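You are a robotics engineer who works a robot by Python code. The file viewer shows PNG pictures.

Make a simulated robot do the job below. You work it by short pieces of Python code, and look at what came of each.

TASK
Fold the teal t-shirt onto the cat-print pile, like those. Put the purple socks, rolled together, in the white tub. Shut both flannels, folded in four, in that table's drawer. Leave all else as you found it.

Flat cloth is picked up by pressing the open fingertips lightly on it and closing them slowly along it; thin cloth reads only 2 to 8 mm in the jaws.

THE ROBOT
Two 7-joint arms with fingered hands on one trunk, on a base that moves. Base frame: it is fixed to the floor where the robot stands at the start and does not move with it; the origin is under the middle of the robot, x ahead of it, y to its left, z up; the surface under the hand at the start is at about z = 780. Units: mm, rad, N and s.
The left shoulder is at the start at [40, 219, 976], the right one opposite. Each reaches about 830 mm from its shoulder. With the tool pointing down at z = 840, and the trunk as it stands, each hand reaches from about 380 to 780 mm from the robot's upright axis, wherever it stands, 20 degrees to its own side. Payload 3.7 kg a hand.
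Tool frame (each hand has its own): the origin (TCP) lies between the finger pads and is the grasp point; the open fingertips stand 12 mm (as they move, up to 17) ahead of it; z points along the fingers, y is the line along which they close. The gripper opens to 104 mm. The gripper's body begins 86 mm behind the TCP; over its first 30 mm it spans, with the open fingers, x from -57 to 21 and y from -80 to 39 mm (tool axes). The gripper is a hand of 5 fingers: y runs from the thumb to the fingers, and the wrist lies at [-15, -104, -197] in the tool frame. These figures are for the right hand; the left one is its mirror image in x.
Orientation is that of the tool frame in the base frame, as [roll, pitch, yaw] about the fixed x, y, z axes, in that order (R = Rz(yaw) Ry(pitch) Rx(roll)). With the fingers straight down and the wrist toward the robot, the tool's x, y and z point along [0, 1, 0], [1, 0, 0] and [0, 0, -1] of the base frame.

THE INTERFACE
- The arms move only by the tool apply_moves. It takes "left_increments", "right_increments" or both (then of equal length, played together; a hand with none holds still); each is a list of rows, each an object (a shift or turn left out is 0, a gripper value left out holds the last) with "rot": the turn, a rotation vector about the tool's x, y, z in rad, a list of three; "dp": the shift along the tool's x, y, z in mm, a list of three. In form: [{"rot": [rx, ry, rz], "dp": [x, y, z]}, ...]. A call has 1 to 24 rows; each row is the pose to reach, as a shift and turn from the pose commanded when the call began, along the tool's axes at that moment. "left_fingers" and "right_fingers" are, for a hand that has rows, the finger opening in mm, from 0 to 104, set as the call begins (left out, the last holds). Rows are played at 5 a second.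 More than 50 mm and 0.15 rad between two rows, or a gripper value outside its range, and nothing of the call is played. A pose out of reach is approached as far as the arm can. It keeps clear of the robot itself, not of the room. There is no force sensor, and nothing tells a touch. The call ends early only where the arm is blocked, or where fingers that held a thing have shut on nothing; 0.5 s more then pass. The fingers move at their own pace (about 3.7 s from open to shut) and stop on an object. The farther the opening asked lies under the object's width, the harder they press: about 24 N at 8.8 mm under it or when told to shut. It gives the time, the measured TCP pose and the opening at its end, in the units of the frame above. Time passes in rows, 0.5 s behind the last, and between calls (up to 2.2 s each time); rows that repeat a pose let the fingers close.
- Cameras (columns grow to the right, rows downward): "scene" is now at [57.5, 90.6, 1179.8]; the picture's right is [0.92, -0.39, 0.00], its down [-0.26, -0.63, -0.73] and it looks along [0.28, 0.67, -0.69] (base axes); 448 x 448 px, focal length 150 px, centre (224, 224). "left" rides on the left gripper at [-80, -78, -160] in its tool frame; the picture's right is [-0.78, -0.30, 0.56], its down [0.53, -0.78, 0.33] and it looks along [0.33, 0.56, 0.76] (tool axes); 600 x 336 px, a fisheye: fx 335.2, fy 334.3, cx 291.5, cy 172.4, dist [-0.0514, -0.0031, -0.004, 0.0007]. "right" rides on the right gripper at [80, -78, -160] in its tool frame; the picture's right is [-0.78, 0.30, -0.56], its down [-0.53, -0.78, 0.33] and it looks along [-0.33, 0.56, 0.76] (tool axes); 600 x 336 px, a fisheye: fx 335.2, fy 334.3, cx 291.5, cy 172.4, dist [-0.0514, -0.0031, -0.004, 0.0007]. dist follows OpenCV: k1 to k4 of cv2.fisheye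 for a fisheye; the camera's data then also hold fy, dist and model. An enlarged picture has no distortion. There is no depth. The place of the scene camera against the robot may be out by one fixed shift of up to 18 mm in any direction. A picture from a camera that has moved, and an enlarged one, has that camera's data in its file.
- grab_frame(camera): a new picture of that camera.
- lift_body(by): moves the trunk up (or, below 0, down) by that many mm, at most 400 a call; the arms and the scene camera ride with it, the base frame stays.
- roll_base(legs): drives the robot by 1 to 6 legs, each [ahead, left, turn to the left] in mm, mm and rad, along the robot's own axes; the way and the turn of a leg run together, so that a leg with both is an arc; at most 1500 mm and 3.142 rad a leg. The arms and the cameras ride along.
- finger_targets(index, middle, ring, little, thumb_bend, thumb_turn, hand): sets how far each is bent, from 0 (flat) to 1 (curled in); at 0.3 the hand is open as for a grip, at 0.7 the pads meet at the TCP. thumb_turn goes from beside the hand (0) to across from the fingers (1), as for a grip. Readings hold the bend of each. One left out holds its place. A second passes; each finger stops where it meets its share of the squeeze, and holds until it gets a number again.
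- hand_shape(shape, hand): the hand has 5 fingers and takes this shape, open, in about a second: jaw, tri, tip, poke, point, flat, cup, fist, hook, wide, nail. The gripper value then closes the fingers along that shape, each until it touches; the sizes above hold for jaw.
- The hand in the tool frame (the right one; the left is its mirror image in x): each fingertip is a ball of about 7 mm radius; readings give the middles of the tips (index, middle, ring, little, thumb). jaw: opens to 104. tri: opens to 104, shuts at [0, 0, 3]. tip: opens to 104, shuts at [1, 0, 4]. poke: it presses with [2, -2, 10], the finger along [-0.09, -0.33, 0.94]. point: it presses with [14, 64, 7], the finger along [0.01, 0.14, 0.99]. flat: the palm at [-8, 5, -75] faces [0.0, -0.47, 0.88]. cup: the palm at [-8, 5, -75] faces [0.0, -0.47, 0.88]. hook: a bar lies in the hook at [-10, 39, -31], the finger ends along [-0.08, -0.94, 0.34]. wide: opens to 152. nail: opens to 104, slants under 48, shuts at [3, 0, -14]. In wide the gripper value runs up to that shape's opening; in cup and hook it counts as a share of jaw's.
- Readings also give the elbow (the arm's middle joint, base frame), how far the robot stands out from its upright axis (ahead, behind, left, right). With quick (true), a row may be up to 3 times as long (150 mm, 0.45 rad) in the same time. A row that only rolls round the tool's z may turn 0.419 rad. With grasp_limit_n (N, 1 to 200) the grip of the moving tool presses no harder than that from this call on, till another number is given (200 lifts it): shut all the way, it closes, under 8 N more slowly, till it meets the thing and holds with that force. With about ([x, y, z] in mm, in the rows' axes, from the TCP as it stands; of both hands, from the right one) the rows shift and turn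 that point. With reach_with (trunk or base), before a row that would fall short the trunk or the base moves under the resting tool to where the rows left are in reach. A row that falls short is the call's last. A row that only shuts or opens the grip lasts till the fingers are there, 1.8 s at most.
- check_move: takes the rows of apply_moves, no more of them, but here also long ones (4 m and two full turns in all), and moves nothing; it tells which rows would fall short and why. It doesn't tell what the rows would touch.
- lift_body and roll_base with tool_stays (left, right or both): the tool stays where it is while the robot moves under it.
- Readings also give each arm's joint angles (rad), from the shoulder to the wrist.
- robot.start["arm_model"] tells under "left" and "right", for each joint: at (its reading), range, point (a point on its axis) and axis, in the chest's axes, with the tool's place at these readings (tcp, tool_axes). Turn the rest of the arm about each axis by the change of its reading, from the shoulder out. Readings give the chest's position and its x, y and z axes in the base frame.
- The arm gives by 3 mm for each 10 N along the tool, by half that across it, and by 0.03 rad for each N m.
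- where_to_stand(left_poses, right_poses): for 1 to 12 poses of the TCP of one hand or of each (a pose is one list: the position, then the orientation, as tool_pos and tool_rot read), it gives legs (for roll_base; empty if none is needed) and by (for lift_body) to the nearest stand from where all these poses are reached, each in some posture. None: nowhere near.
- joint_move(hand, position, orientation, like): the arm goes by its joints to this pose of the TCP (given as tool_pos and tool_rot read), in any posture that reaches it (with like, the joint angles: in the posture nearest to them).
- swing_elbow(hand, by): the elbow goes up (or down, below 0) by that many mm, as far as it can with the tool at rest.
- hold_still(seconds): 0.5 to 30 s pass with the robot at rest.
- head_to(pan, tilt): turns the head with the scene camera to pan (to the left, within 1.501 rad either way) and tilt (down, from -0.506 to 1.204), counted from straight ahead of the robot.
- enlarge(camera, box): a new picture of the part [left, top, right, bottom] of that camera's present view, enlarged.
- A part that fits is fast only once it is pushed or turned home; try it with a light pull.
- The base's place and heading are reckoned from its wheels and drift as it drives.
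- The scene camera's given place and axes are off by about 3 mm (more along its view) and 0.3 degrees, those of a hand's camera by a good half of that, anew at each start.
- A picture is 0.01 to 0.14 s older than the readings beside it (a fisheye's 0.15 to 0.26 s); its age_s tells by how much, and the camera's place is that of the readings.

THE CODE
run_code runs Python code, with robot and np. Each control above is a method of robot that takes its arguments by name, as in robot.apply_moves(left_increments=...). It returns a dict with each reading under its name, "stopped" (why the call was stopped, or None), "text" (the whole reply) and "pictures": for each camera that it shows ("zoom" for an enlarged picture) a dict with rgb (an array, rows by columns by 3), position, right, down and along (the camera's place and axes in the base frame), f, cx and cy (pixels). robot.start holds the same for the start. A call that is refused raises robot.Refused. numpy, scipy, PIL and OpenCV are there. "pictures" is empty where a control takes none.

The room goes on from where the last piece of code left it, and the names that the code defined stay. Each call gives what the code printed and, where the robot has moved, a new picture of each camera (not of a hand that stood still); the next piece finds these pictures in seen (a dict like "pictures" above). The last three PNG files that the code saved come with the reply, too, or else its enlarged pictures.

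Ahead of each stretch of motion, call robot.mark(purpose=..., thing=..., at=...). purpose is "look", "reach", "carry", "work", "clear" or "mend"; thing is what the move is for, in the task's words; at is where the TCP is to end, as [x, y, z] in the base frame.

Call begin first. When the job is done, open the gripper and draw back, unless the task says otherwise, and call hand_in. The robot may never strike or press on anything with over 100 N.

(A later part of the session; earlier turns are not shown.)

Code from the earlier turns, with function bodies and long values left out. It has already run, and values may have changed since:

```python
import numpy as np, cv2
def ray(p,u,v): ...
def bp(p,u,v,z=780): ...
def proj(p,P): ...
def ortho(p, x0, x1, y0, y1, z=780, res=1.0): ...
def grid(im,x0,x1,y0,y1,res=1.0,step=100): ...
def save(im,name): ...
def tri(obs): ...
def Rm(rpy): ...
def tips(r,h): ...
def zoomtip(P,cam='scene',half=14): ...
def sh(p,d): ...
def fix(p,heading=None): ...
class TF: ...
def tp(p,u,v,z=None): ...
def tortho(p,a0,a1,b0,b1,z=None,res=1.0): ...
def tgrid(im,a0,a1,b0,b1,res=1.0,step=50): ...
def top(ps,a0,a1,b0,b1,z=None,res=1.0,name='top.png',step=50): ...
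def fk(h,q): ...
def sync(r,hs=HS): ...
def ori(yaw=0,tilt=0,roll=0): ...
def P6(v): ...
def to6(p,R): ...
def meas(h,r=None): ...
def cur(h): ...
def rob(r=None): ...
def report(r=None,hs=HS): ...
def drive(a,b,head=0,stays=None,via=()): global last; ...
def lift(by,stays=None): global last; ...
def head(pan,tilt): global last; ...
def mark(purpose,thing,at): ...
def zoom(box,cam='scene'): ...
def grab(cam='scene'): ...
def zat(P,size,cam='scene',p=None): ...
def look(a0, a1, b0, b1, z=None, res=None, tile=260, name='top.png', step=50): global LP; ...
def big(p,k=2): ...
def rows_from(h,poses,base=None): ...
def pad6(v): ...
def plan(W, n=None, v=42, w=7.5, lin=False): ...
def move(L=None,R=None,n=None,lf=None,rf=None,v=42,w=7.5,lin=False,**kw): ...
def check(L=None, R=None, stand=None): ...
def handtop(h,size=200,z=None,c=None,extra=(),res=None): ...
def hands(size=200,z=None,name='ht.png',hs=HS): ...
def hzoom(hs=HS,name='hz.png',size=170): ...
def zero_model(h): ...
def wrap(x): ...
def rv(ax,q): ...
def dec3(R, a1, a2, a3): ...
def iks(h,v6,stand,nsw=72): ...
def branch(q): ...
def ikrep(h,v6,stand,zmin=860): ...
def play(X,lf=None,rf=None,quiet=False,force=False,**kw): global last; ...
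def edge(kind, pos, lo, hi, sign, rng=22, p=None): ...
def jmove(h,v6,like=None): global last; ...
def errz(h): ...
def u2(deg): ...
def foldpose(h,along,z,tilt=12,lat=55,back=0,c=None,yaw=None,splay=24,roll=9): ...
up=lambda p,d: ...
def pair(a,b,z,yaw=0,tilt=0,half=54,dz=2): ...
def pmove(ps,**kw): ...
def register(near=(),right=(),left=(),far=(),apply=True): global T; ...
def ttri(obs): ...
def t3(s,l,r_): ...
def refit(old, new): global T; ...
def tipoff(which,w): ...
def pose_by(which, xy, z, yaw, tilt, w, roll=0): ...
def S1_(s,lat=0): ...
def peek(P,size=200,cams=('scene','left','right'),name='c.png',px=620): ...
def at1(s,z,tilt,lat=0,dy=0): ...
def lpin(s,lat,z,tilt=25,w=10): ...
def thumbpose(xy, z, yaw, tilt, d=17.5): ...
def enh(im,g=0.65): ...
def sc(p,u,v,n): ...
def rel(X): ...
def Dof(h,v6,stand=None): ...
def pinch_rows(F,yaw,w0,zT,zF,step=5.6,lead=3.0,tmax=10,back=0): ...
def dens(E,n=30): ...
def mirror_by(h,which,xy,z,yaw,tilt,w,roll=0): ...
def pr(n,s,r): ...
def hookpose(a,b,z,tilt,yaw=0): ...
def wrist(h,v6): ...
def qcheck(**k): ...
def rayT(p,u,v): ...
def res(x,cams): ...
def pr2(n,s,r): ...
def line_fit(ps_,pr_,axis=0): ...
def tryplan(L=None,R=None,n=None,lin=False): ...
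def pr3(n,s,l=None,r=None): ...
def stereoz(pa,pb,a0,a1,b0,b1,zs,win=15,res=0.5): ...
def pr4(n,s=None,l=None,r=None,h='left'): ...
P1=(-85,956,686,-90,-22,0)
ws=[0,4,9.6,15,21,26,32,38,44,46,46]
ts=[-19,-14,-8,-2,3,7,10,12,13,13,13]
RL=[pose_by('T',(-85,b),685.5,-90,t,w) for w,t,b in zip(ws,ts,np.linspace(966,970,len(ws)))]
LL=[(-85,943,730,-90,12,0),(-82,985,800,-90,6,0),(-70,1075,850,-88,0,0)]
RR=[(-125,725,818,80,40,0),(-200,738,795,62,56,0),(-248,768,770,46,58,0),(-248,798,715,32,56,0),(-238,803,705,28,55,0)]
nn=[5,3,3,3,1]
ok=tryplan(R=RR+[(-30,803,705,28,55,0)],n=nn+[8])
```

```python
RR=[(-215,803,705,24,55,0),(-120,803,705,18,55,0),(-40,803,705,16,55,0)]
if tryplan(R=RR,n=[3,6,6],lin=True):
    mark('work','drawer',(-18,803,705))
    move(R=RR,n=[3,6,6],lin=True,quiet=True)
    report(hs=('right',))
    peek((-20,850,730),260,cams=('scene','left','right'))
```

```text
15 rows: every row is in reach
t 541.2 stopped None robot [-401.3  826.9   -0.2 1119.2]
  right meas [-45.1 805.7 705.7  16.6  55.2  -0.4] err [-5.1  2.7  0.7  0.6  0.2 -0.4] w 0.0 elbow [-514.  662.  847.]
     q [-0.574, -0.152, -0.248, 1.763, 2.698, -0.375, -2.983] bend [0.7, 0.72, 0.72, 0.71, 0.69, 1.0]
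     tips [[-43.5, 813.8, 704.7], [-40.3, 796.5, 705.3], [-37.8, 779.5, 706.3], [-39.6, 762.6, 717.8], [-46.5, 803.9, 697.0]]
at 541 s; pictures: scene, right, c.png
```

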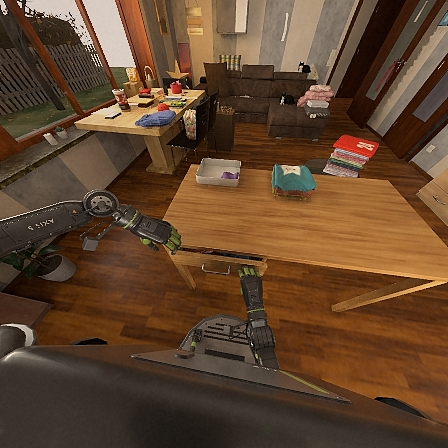

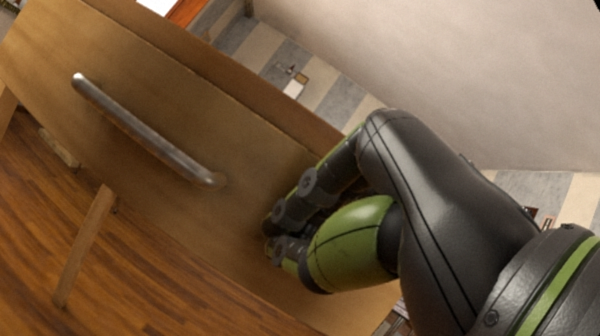

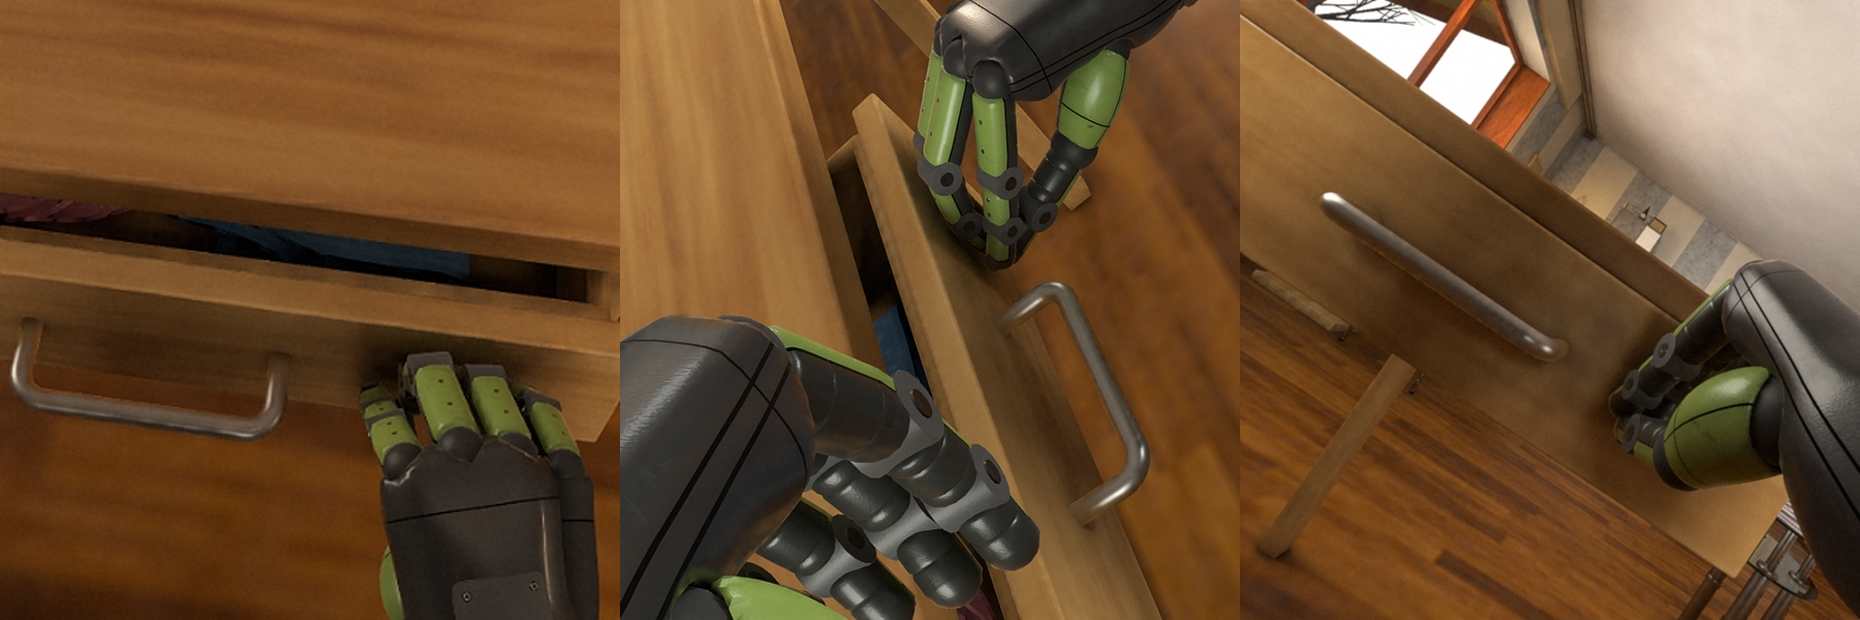

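```python
zs_=zat((-20,912,728),170,'scene')
save(cv2.resize(zs_['rgb'],(660,660),interpolation=cv2.INTER_CUBIC),'c.png')
top([zs_],-90,30,830,990,z=715,res=0.2,name='d.png',step=10)
```

```text
at 541 s; pictures: c.png, d.png
```

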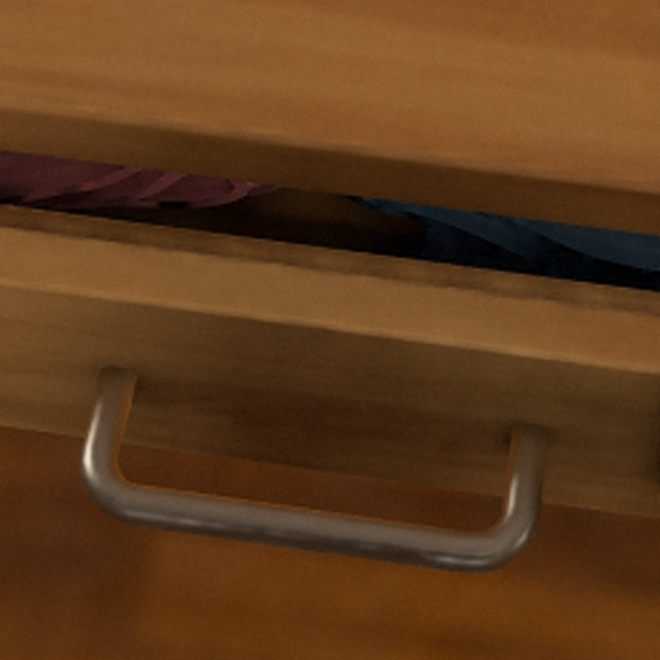

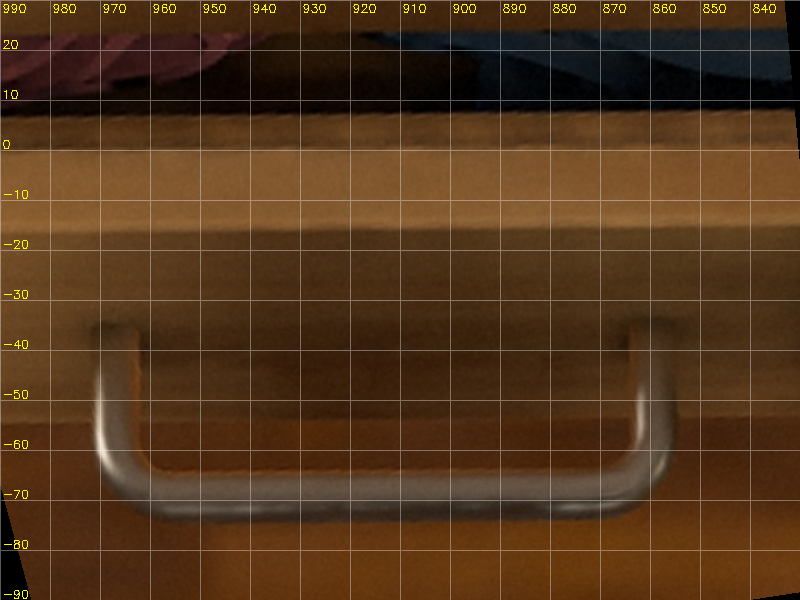

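```python
RR=[(-14,803,705,16,55,0),(-1,803,705,16,55,0)]
mark('work','drawer',RR[-1])
move(R=RR,n=[3,3],lin=True,quiet=True)
report(hs=('right',))
zs_=zat((-20,912,728),170,'scene')
top([zs_],-90,30,830,990,z=715,res=0.2,name='d.png',step=10)
peek((-10,850,730),260,cams=('scene','left','right'))
```

```text
t 542.8 stopped None robot [-401.4  827.    -0.2 1119.2]
  right meas [ -8.2 806.2 706.5  16.6  55.4  -0.4] err [-7.2  3.2  1.5  0.6  0.4 -0.4] w 0.0 elbow [-483.  661.  831.]
     q [-0.461, -0.148, -0.244, 1.709, 2.714, -0.319, -2.969] bend [0.7, 0.72, 0.72, 0.71, 0.69, 1.0]
     tips [[-6.5, 814.3, 705.5], [-4.2, 797.4, 706.6], [-2.1, 779.7, 706.4], [-2.7, 763.0, 718.6], [-9.6, 804.4, 697.8]]
at 543 s; pictures: scene, right, d.png, c.png
```

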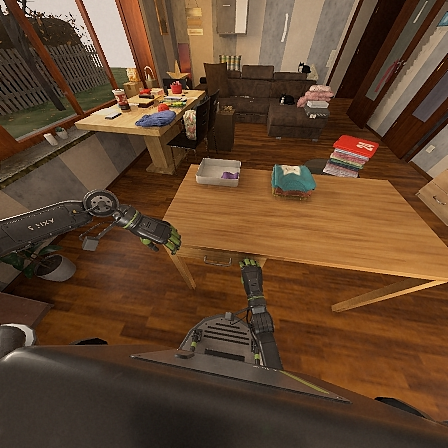

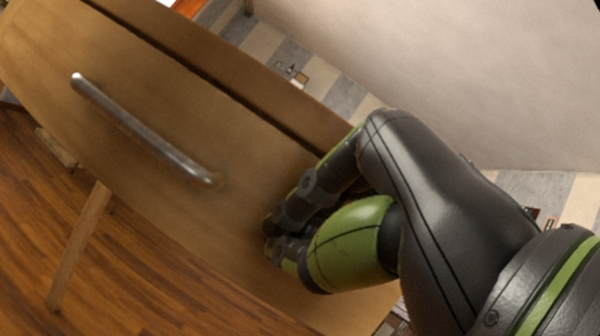

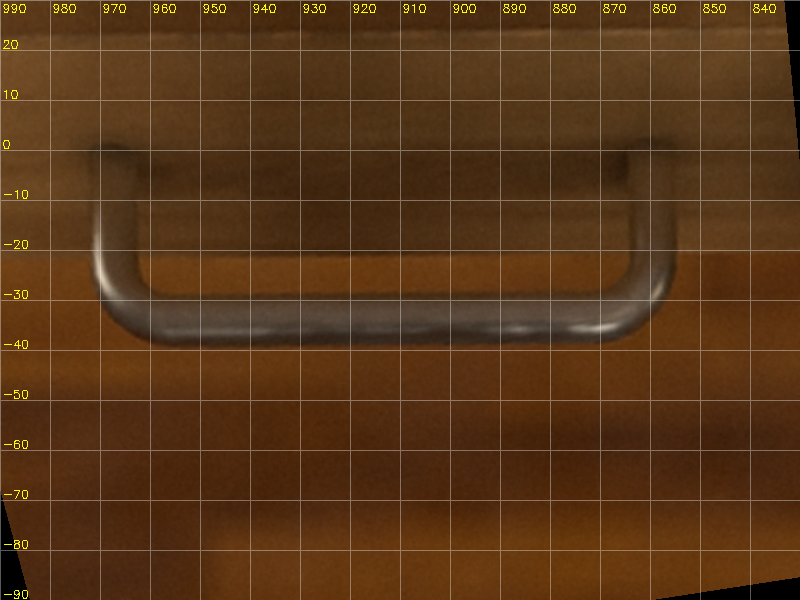

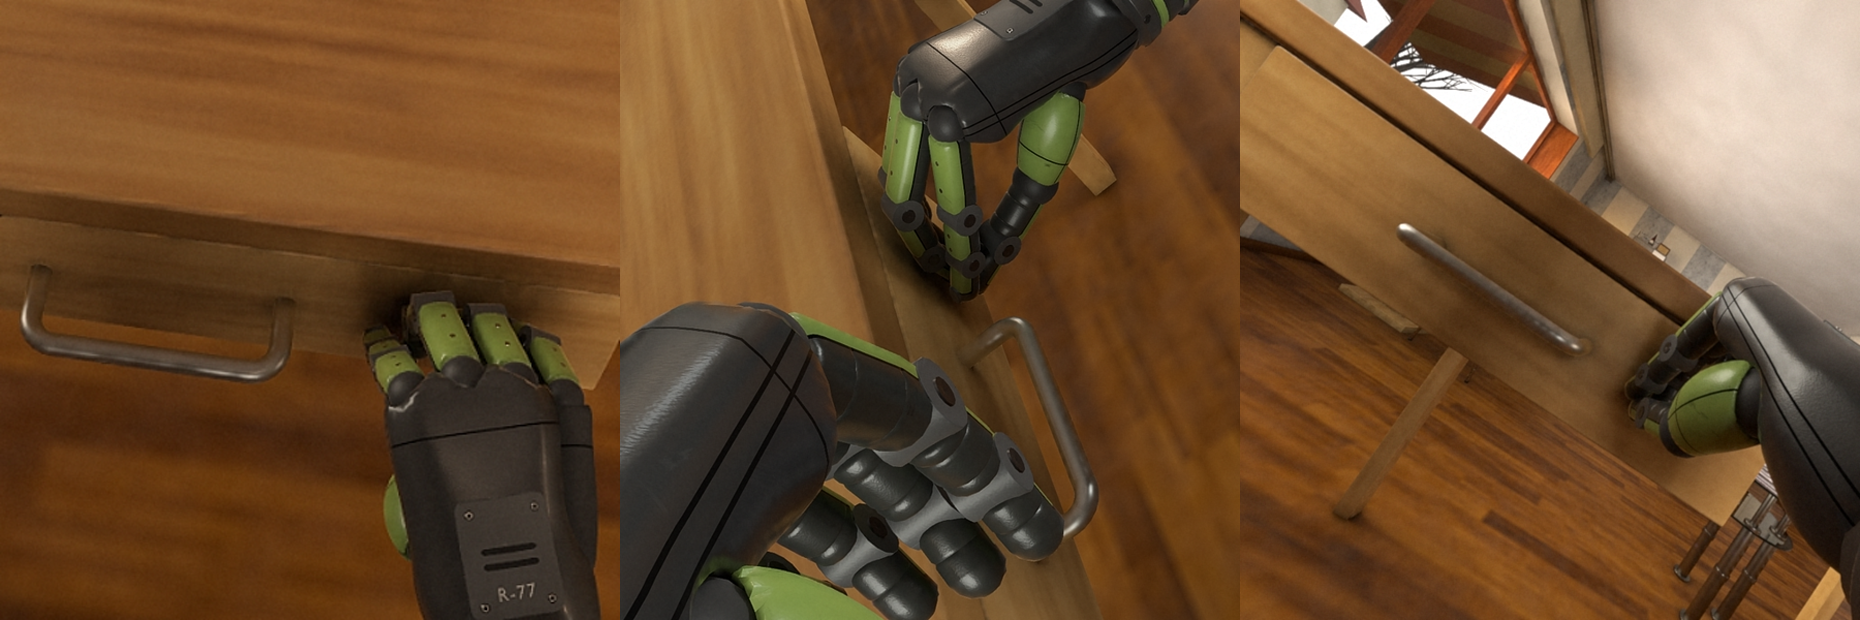

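```python
RR=[(-45,795,706,17,55,0),(-130,745,720,22,52,0)]
LL=[(-80,1085,858,-88,0,0),(-115,1130,880,-85,0,0)]
if tryplan(L=LL,R=RR,n=[3,7]):
    mark('clear','drawer',RR[-1])
    move(L=LL,R=RR,n=[3,7],rf=60,lf=60,grasp_limit_n=200,quiet=True)
    report()
zs_=zat((-20,912,728),170,'scene')
g=top([zs_],-90,30,830,990,z=715,res=0.3,name=None,step=10)
A=[zat((450,588,830),300,'scene'),zat((470,960,810),260,'scene'),zat((200,700,760),1200,'scene')]
save(np.hstack([cv2.resize(a['rgb'],(640,640),interpolation=cv2.INTER_CUBIC) for a in A]),'c.png'); save(g,'d.png')
```

```text
10 rows: every row is in reach
t 546.0 stopped None robot [-401.2  827.    -0.2 1119.3]
  left meas [-114.6 1130.4  879.3  -84.8    0.2   -0.1] err [ 0.4  0.4 -0.7  0.2  0.2 -0.1] w 59.3 elbow [-365. 1365. 1134.]
     q [0.904, 1.662, -1.098, 2.182, -1.037, 1.049, 1.984] bend [0.47, 0.47, 0.47, 0.47, 0.47, 1.0]
     tips [[-118.2, 1092.4, 875.7], [-100.3, 1095.0, 874.7], [-83.1, 1095.7, 879.6], [-69.3, 1095.0, 891.2], [-117.8, 1167.9, 875.8]]
  right meas [-129.8  745.6  720.    21.7   52.4    0.3] err [ 0.2  0.6  0.  -0.3  0.4  0.3] w 59.1 elbow [-584.  609.  894.]
     q [-0.843, 0.009, -0.14, 1.993, 2.477, -0.464, -2.63] bend [0.47, 0.47, 0.47, 0.47, 0.48, 1.0]
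     tips [[-108.9, 760.9, 746.5], [-100.8, 745.1, 747.2], [-97.4, 728.5, 748.7], [-100.1, 712.0, 759.3], [-149.1, 737.8, 688.2]]
at 546 s; pictures: scene, right, left, c.png, d.png
```

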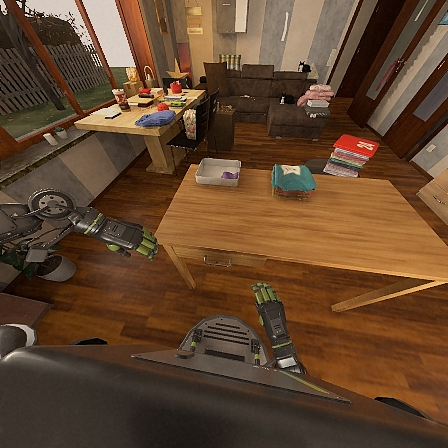

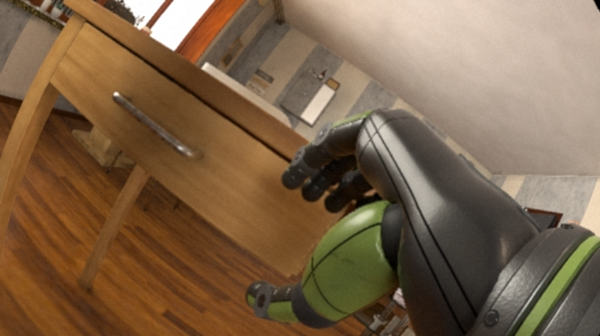

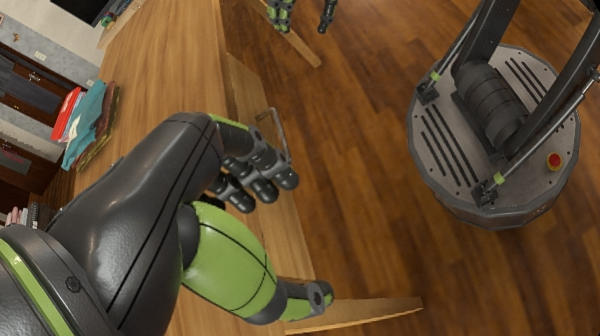

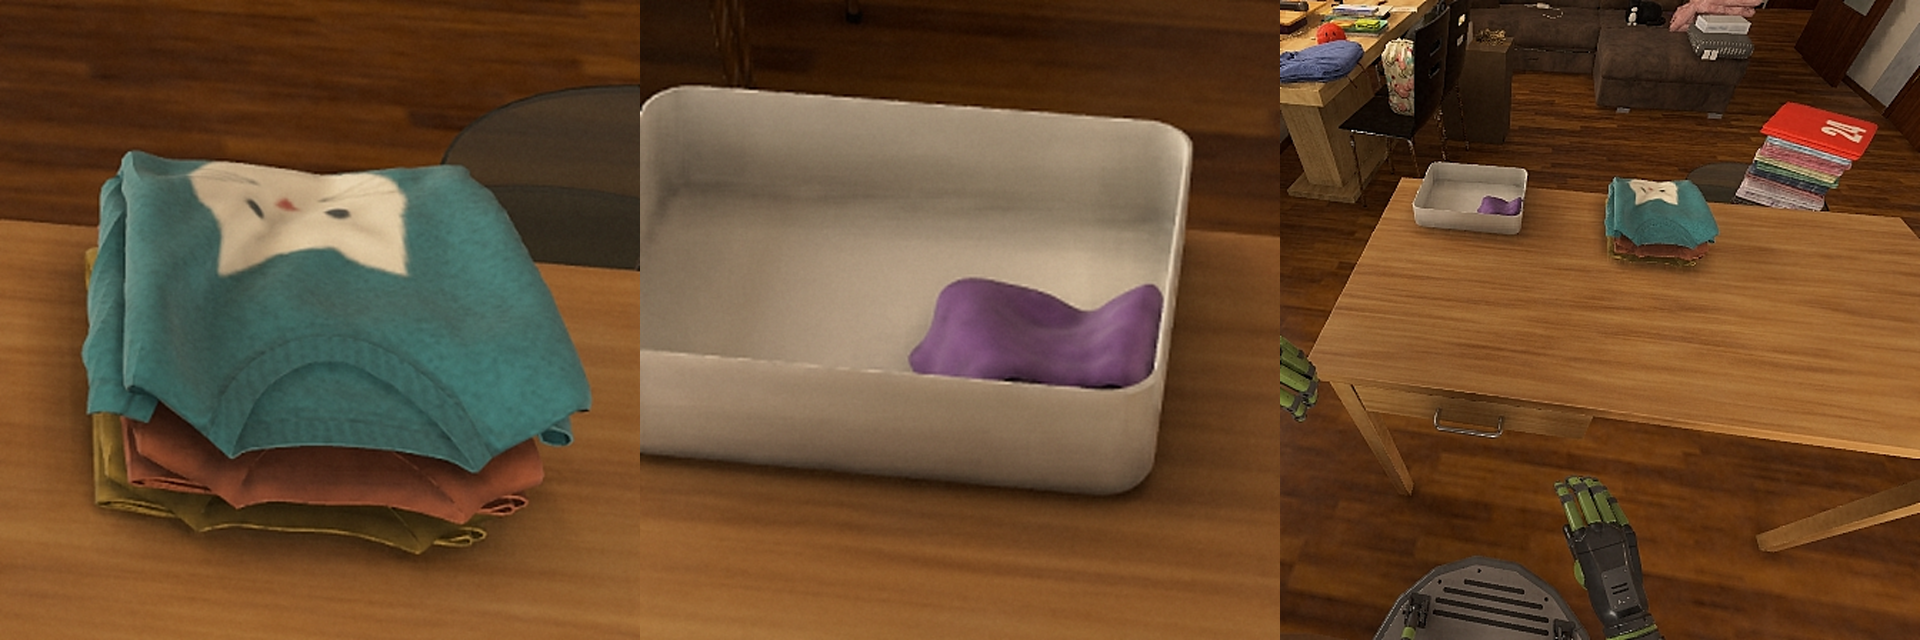

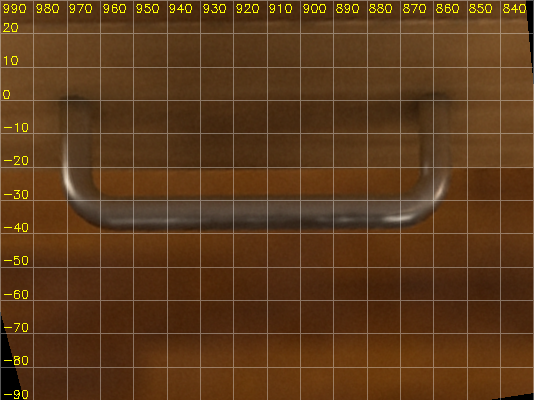

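Request:
hand_in()

```text
Handed in.
```

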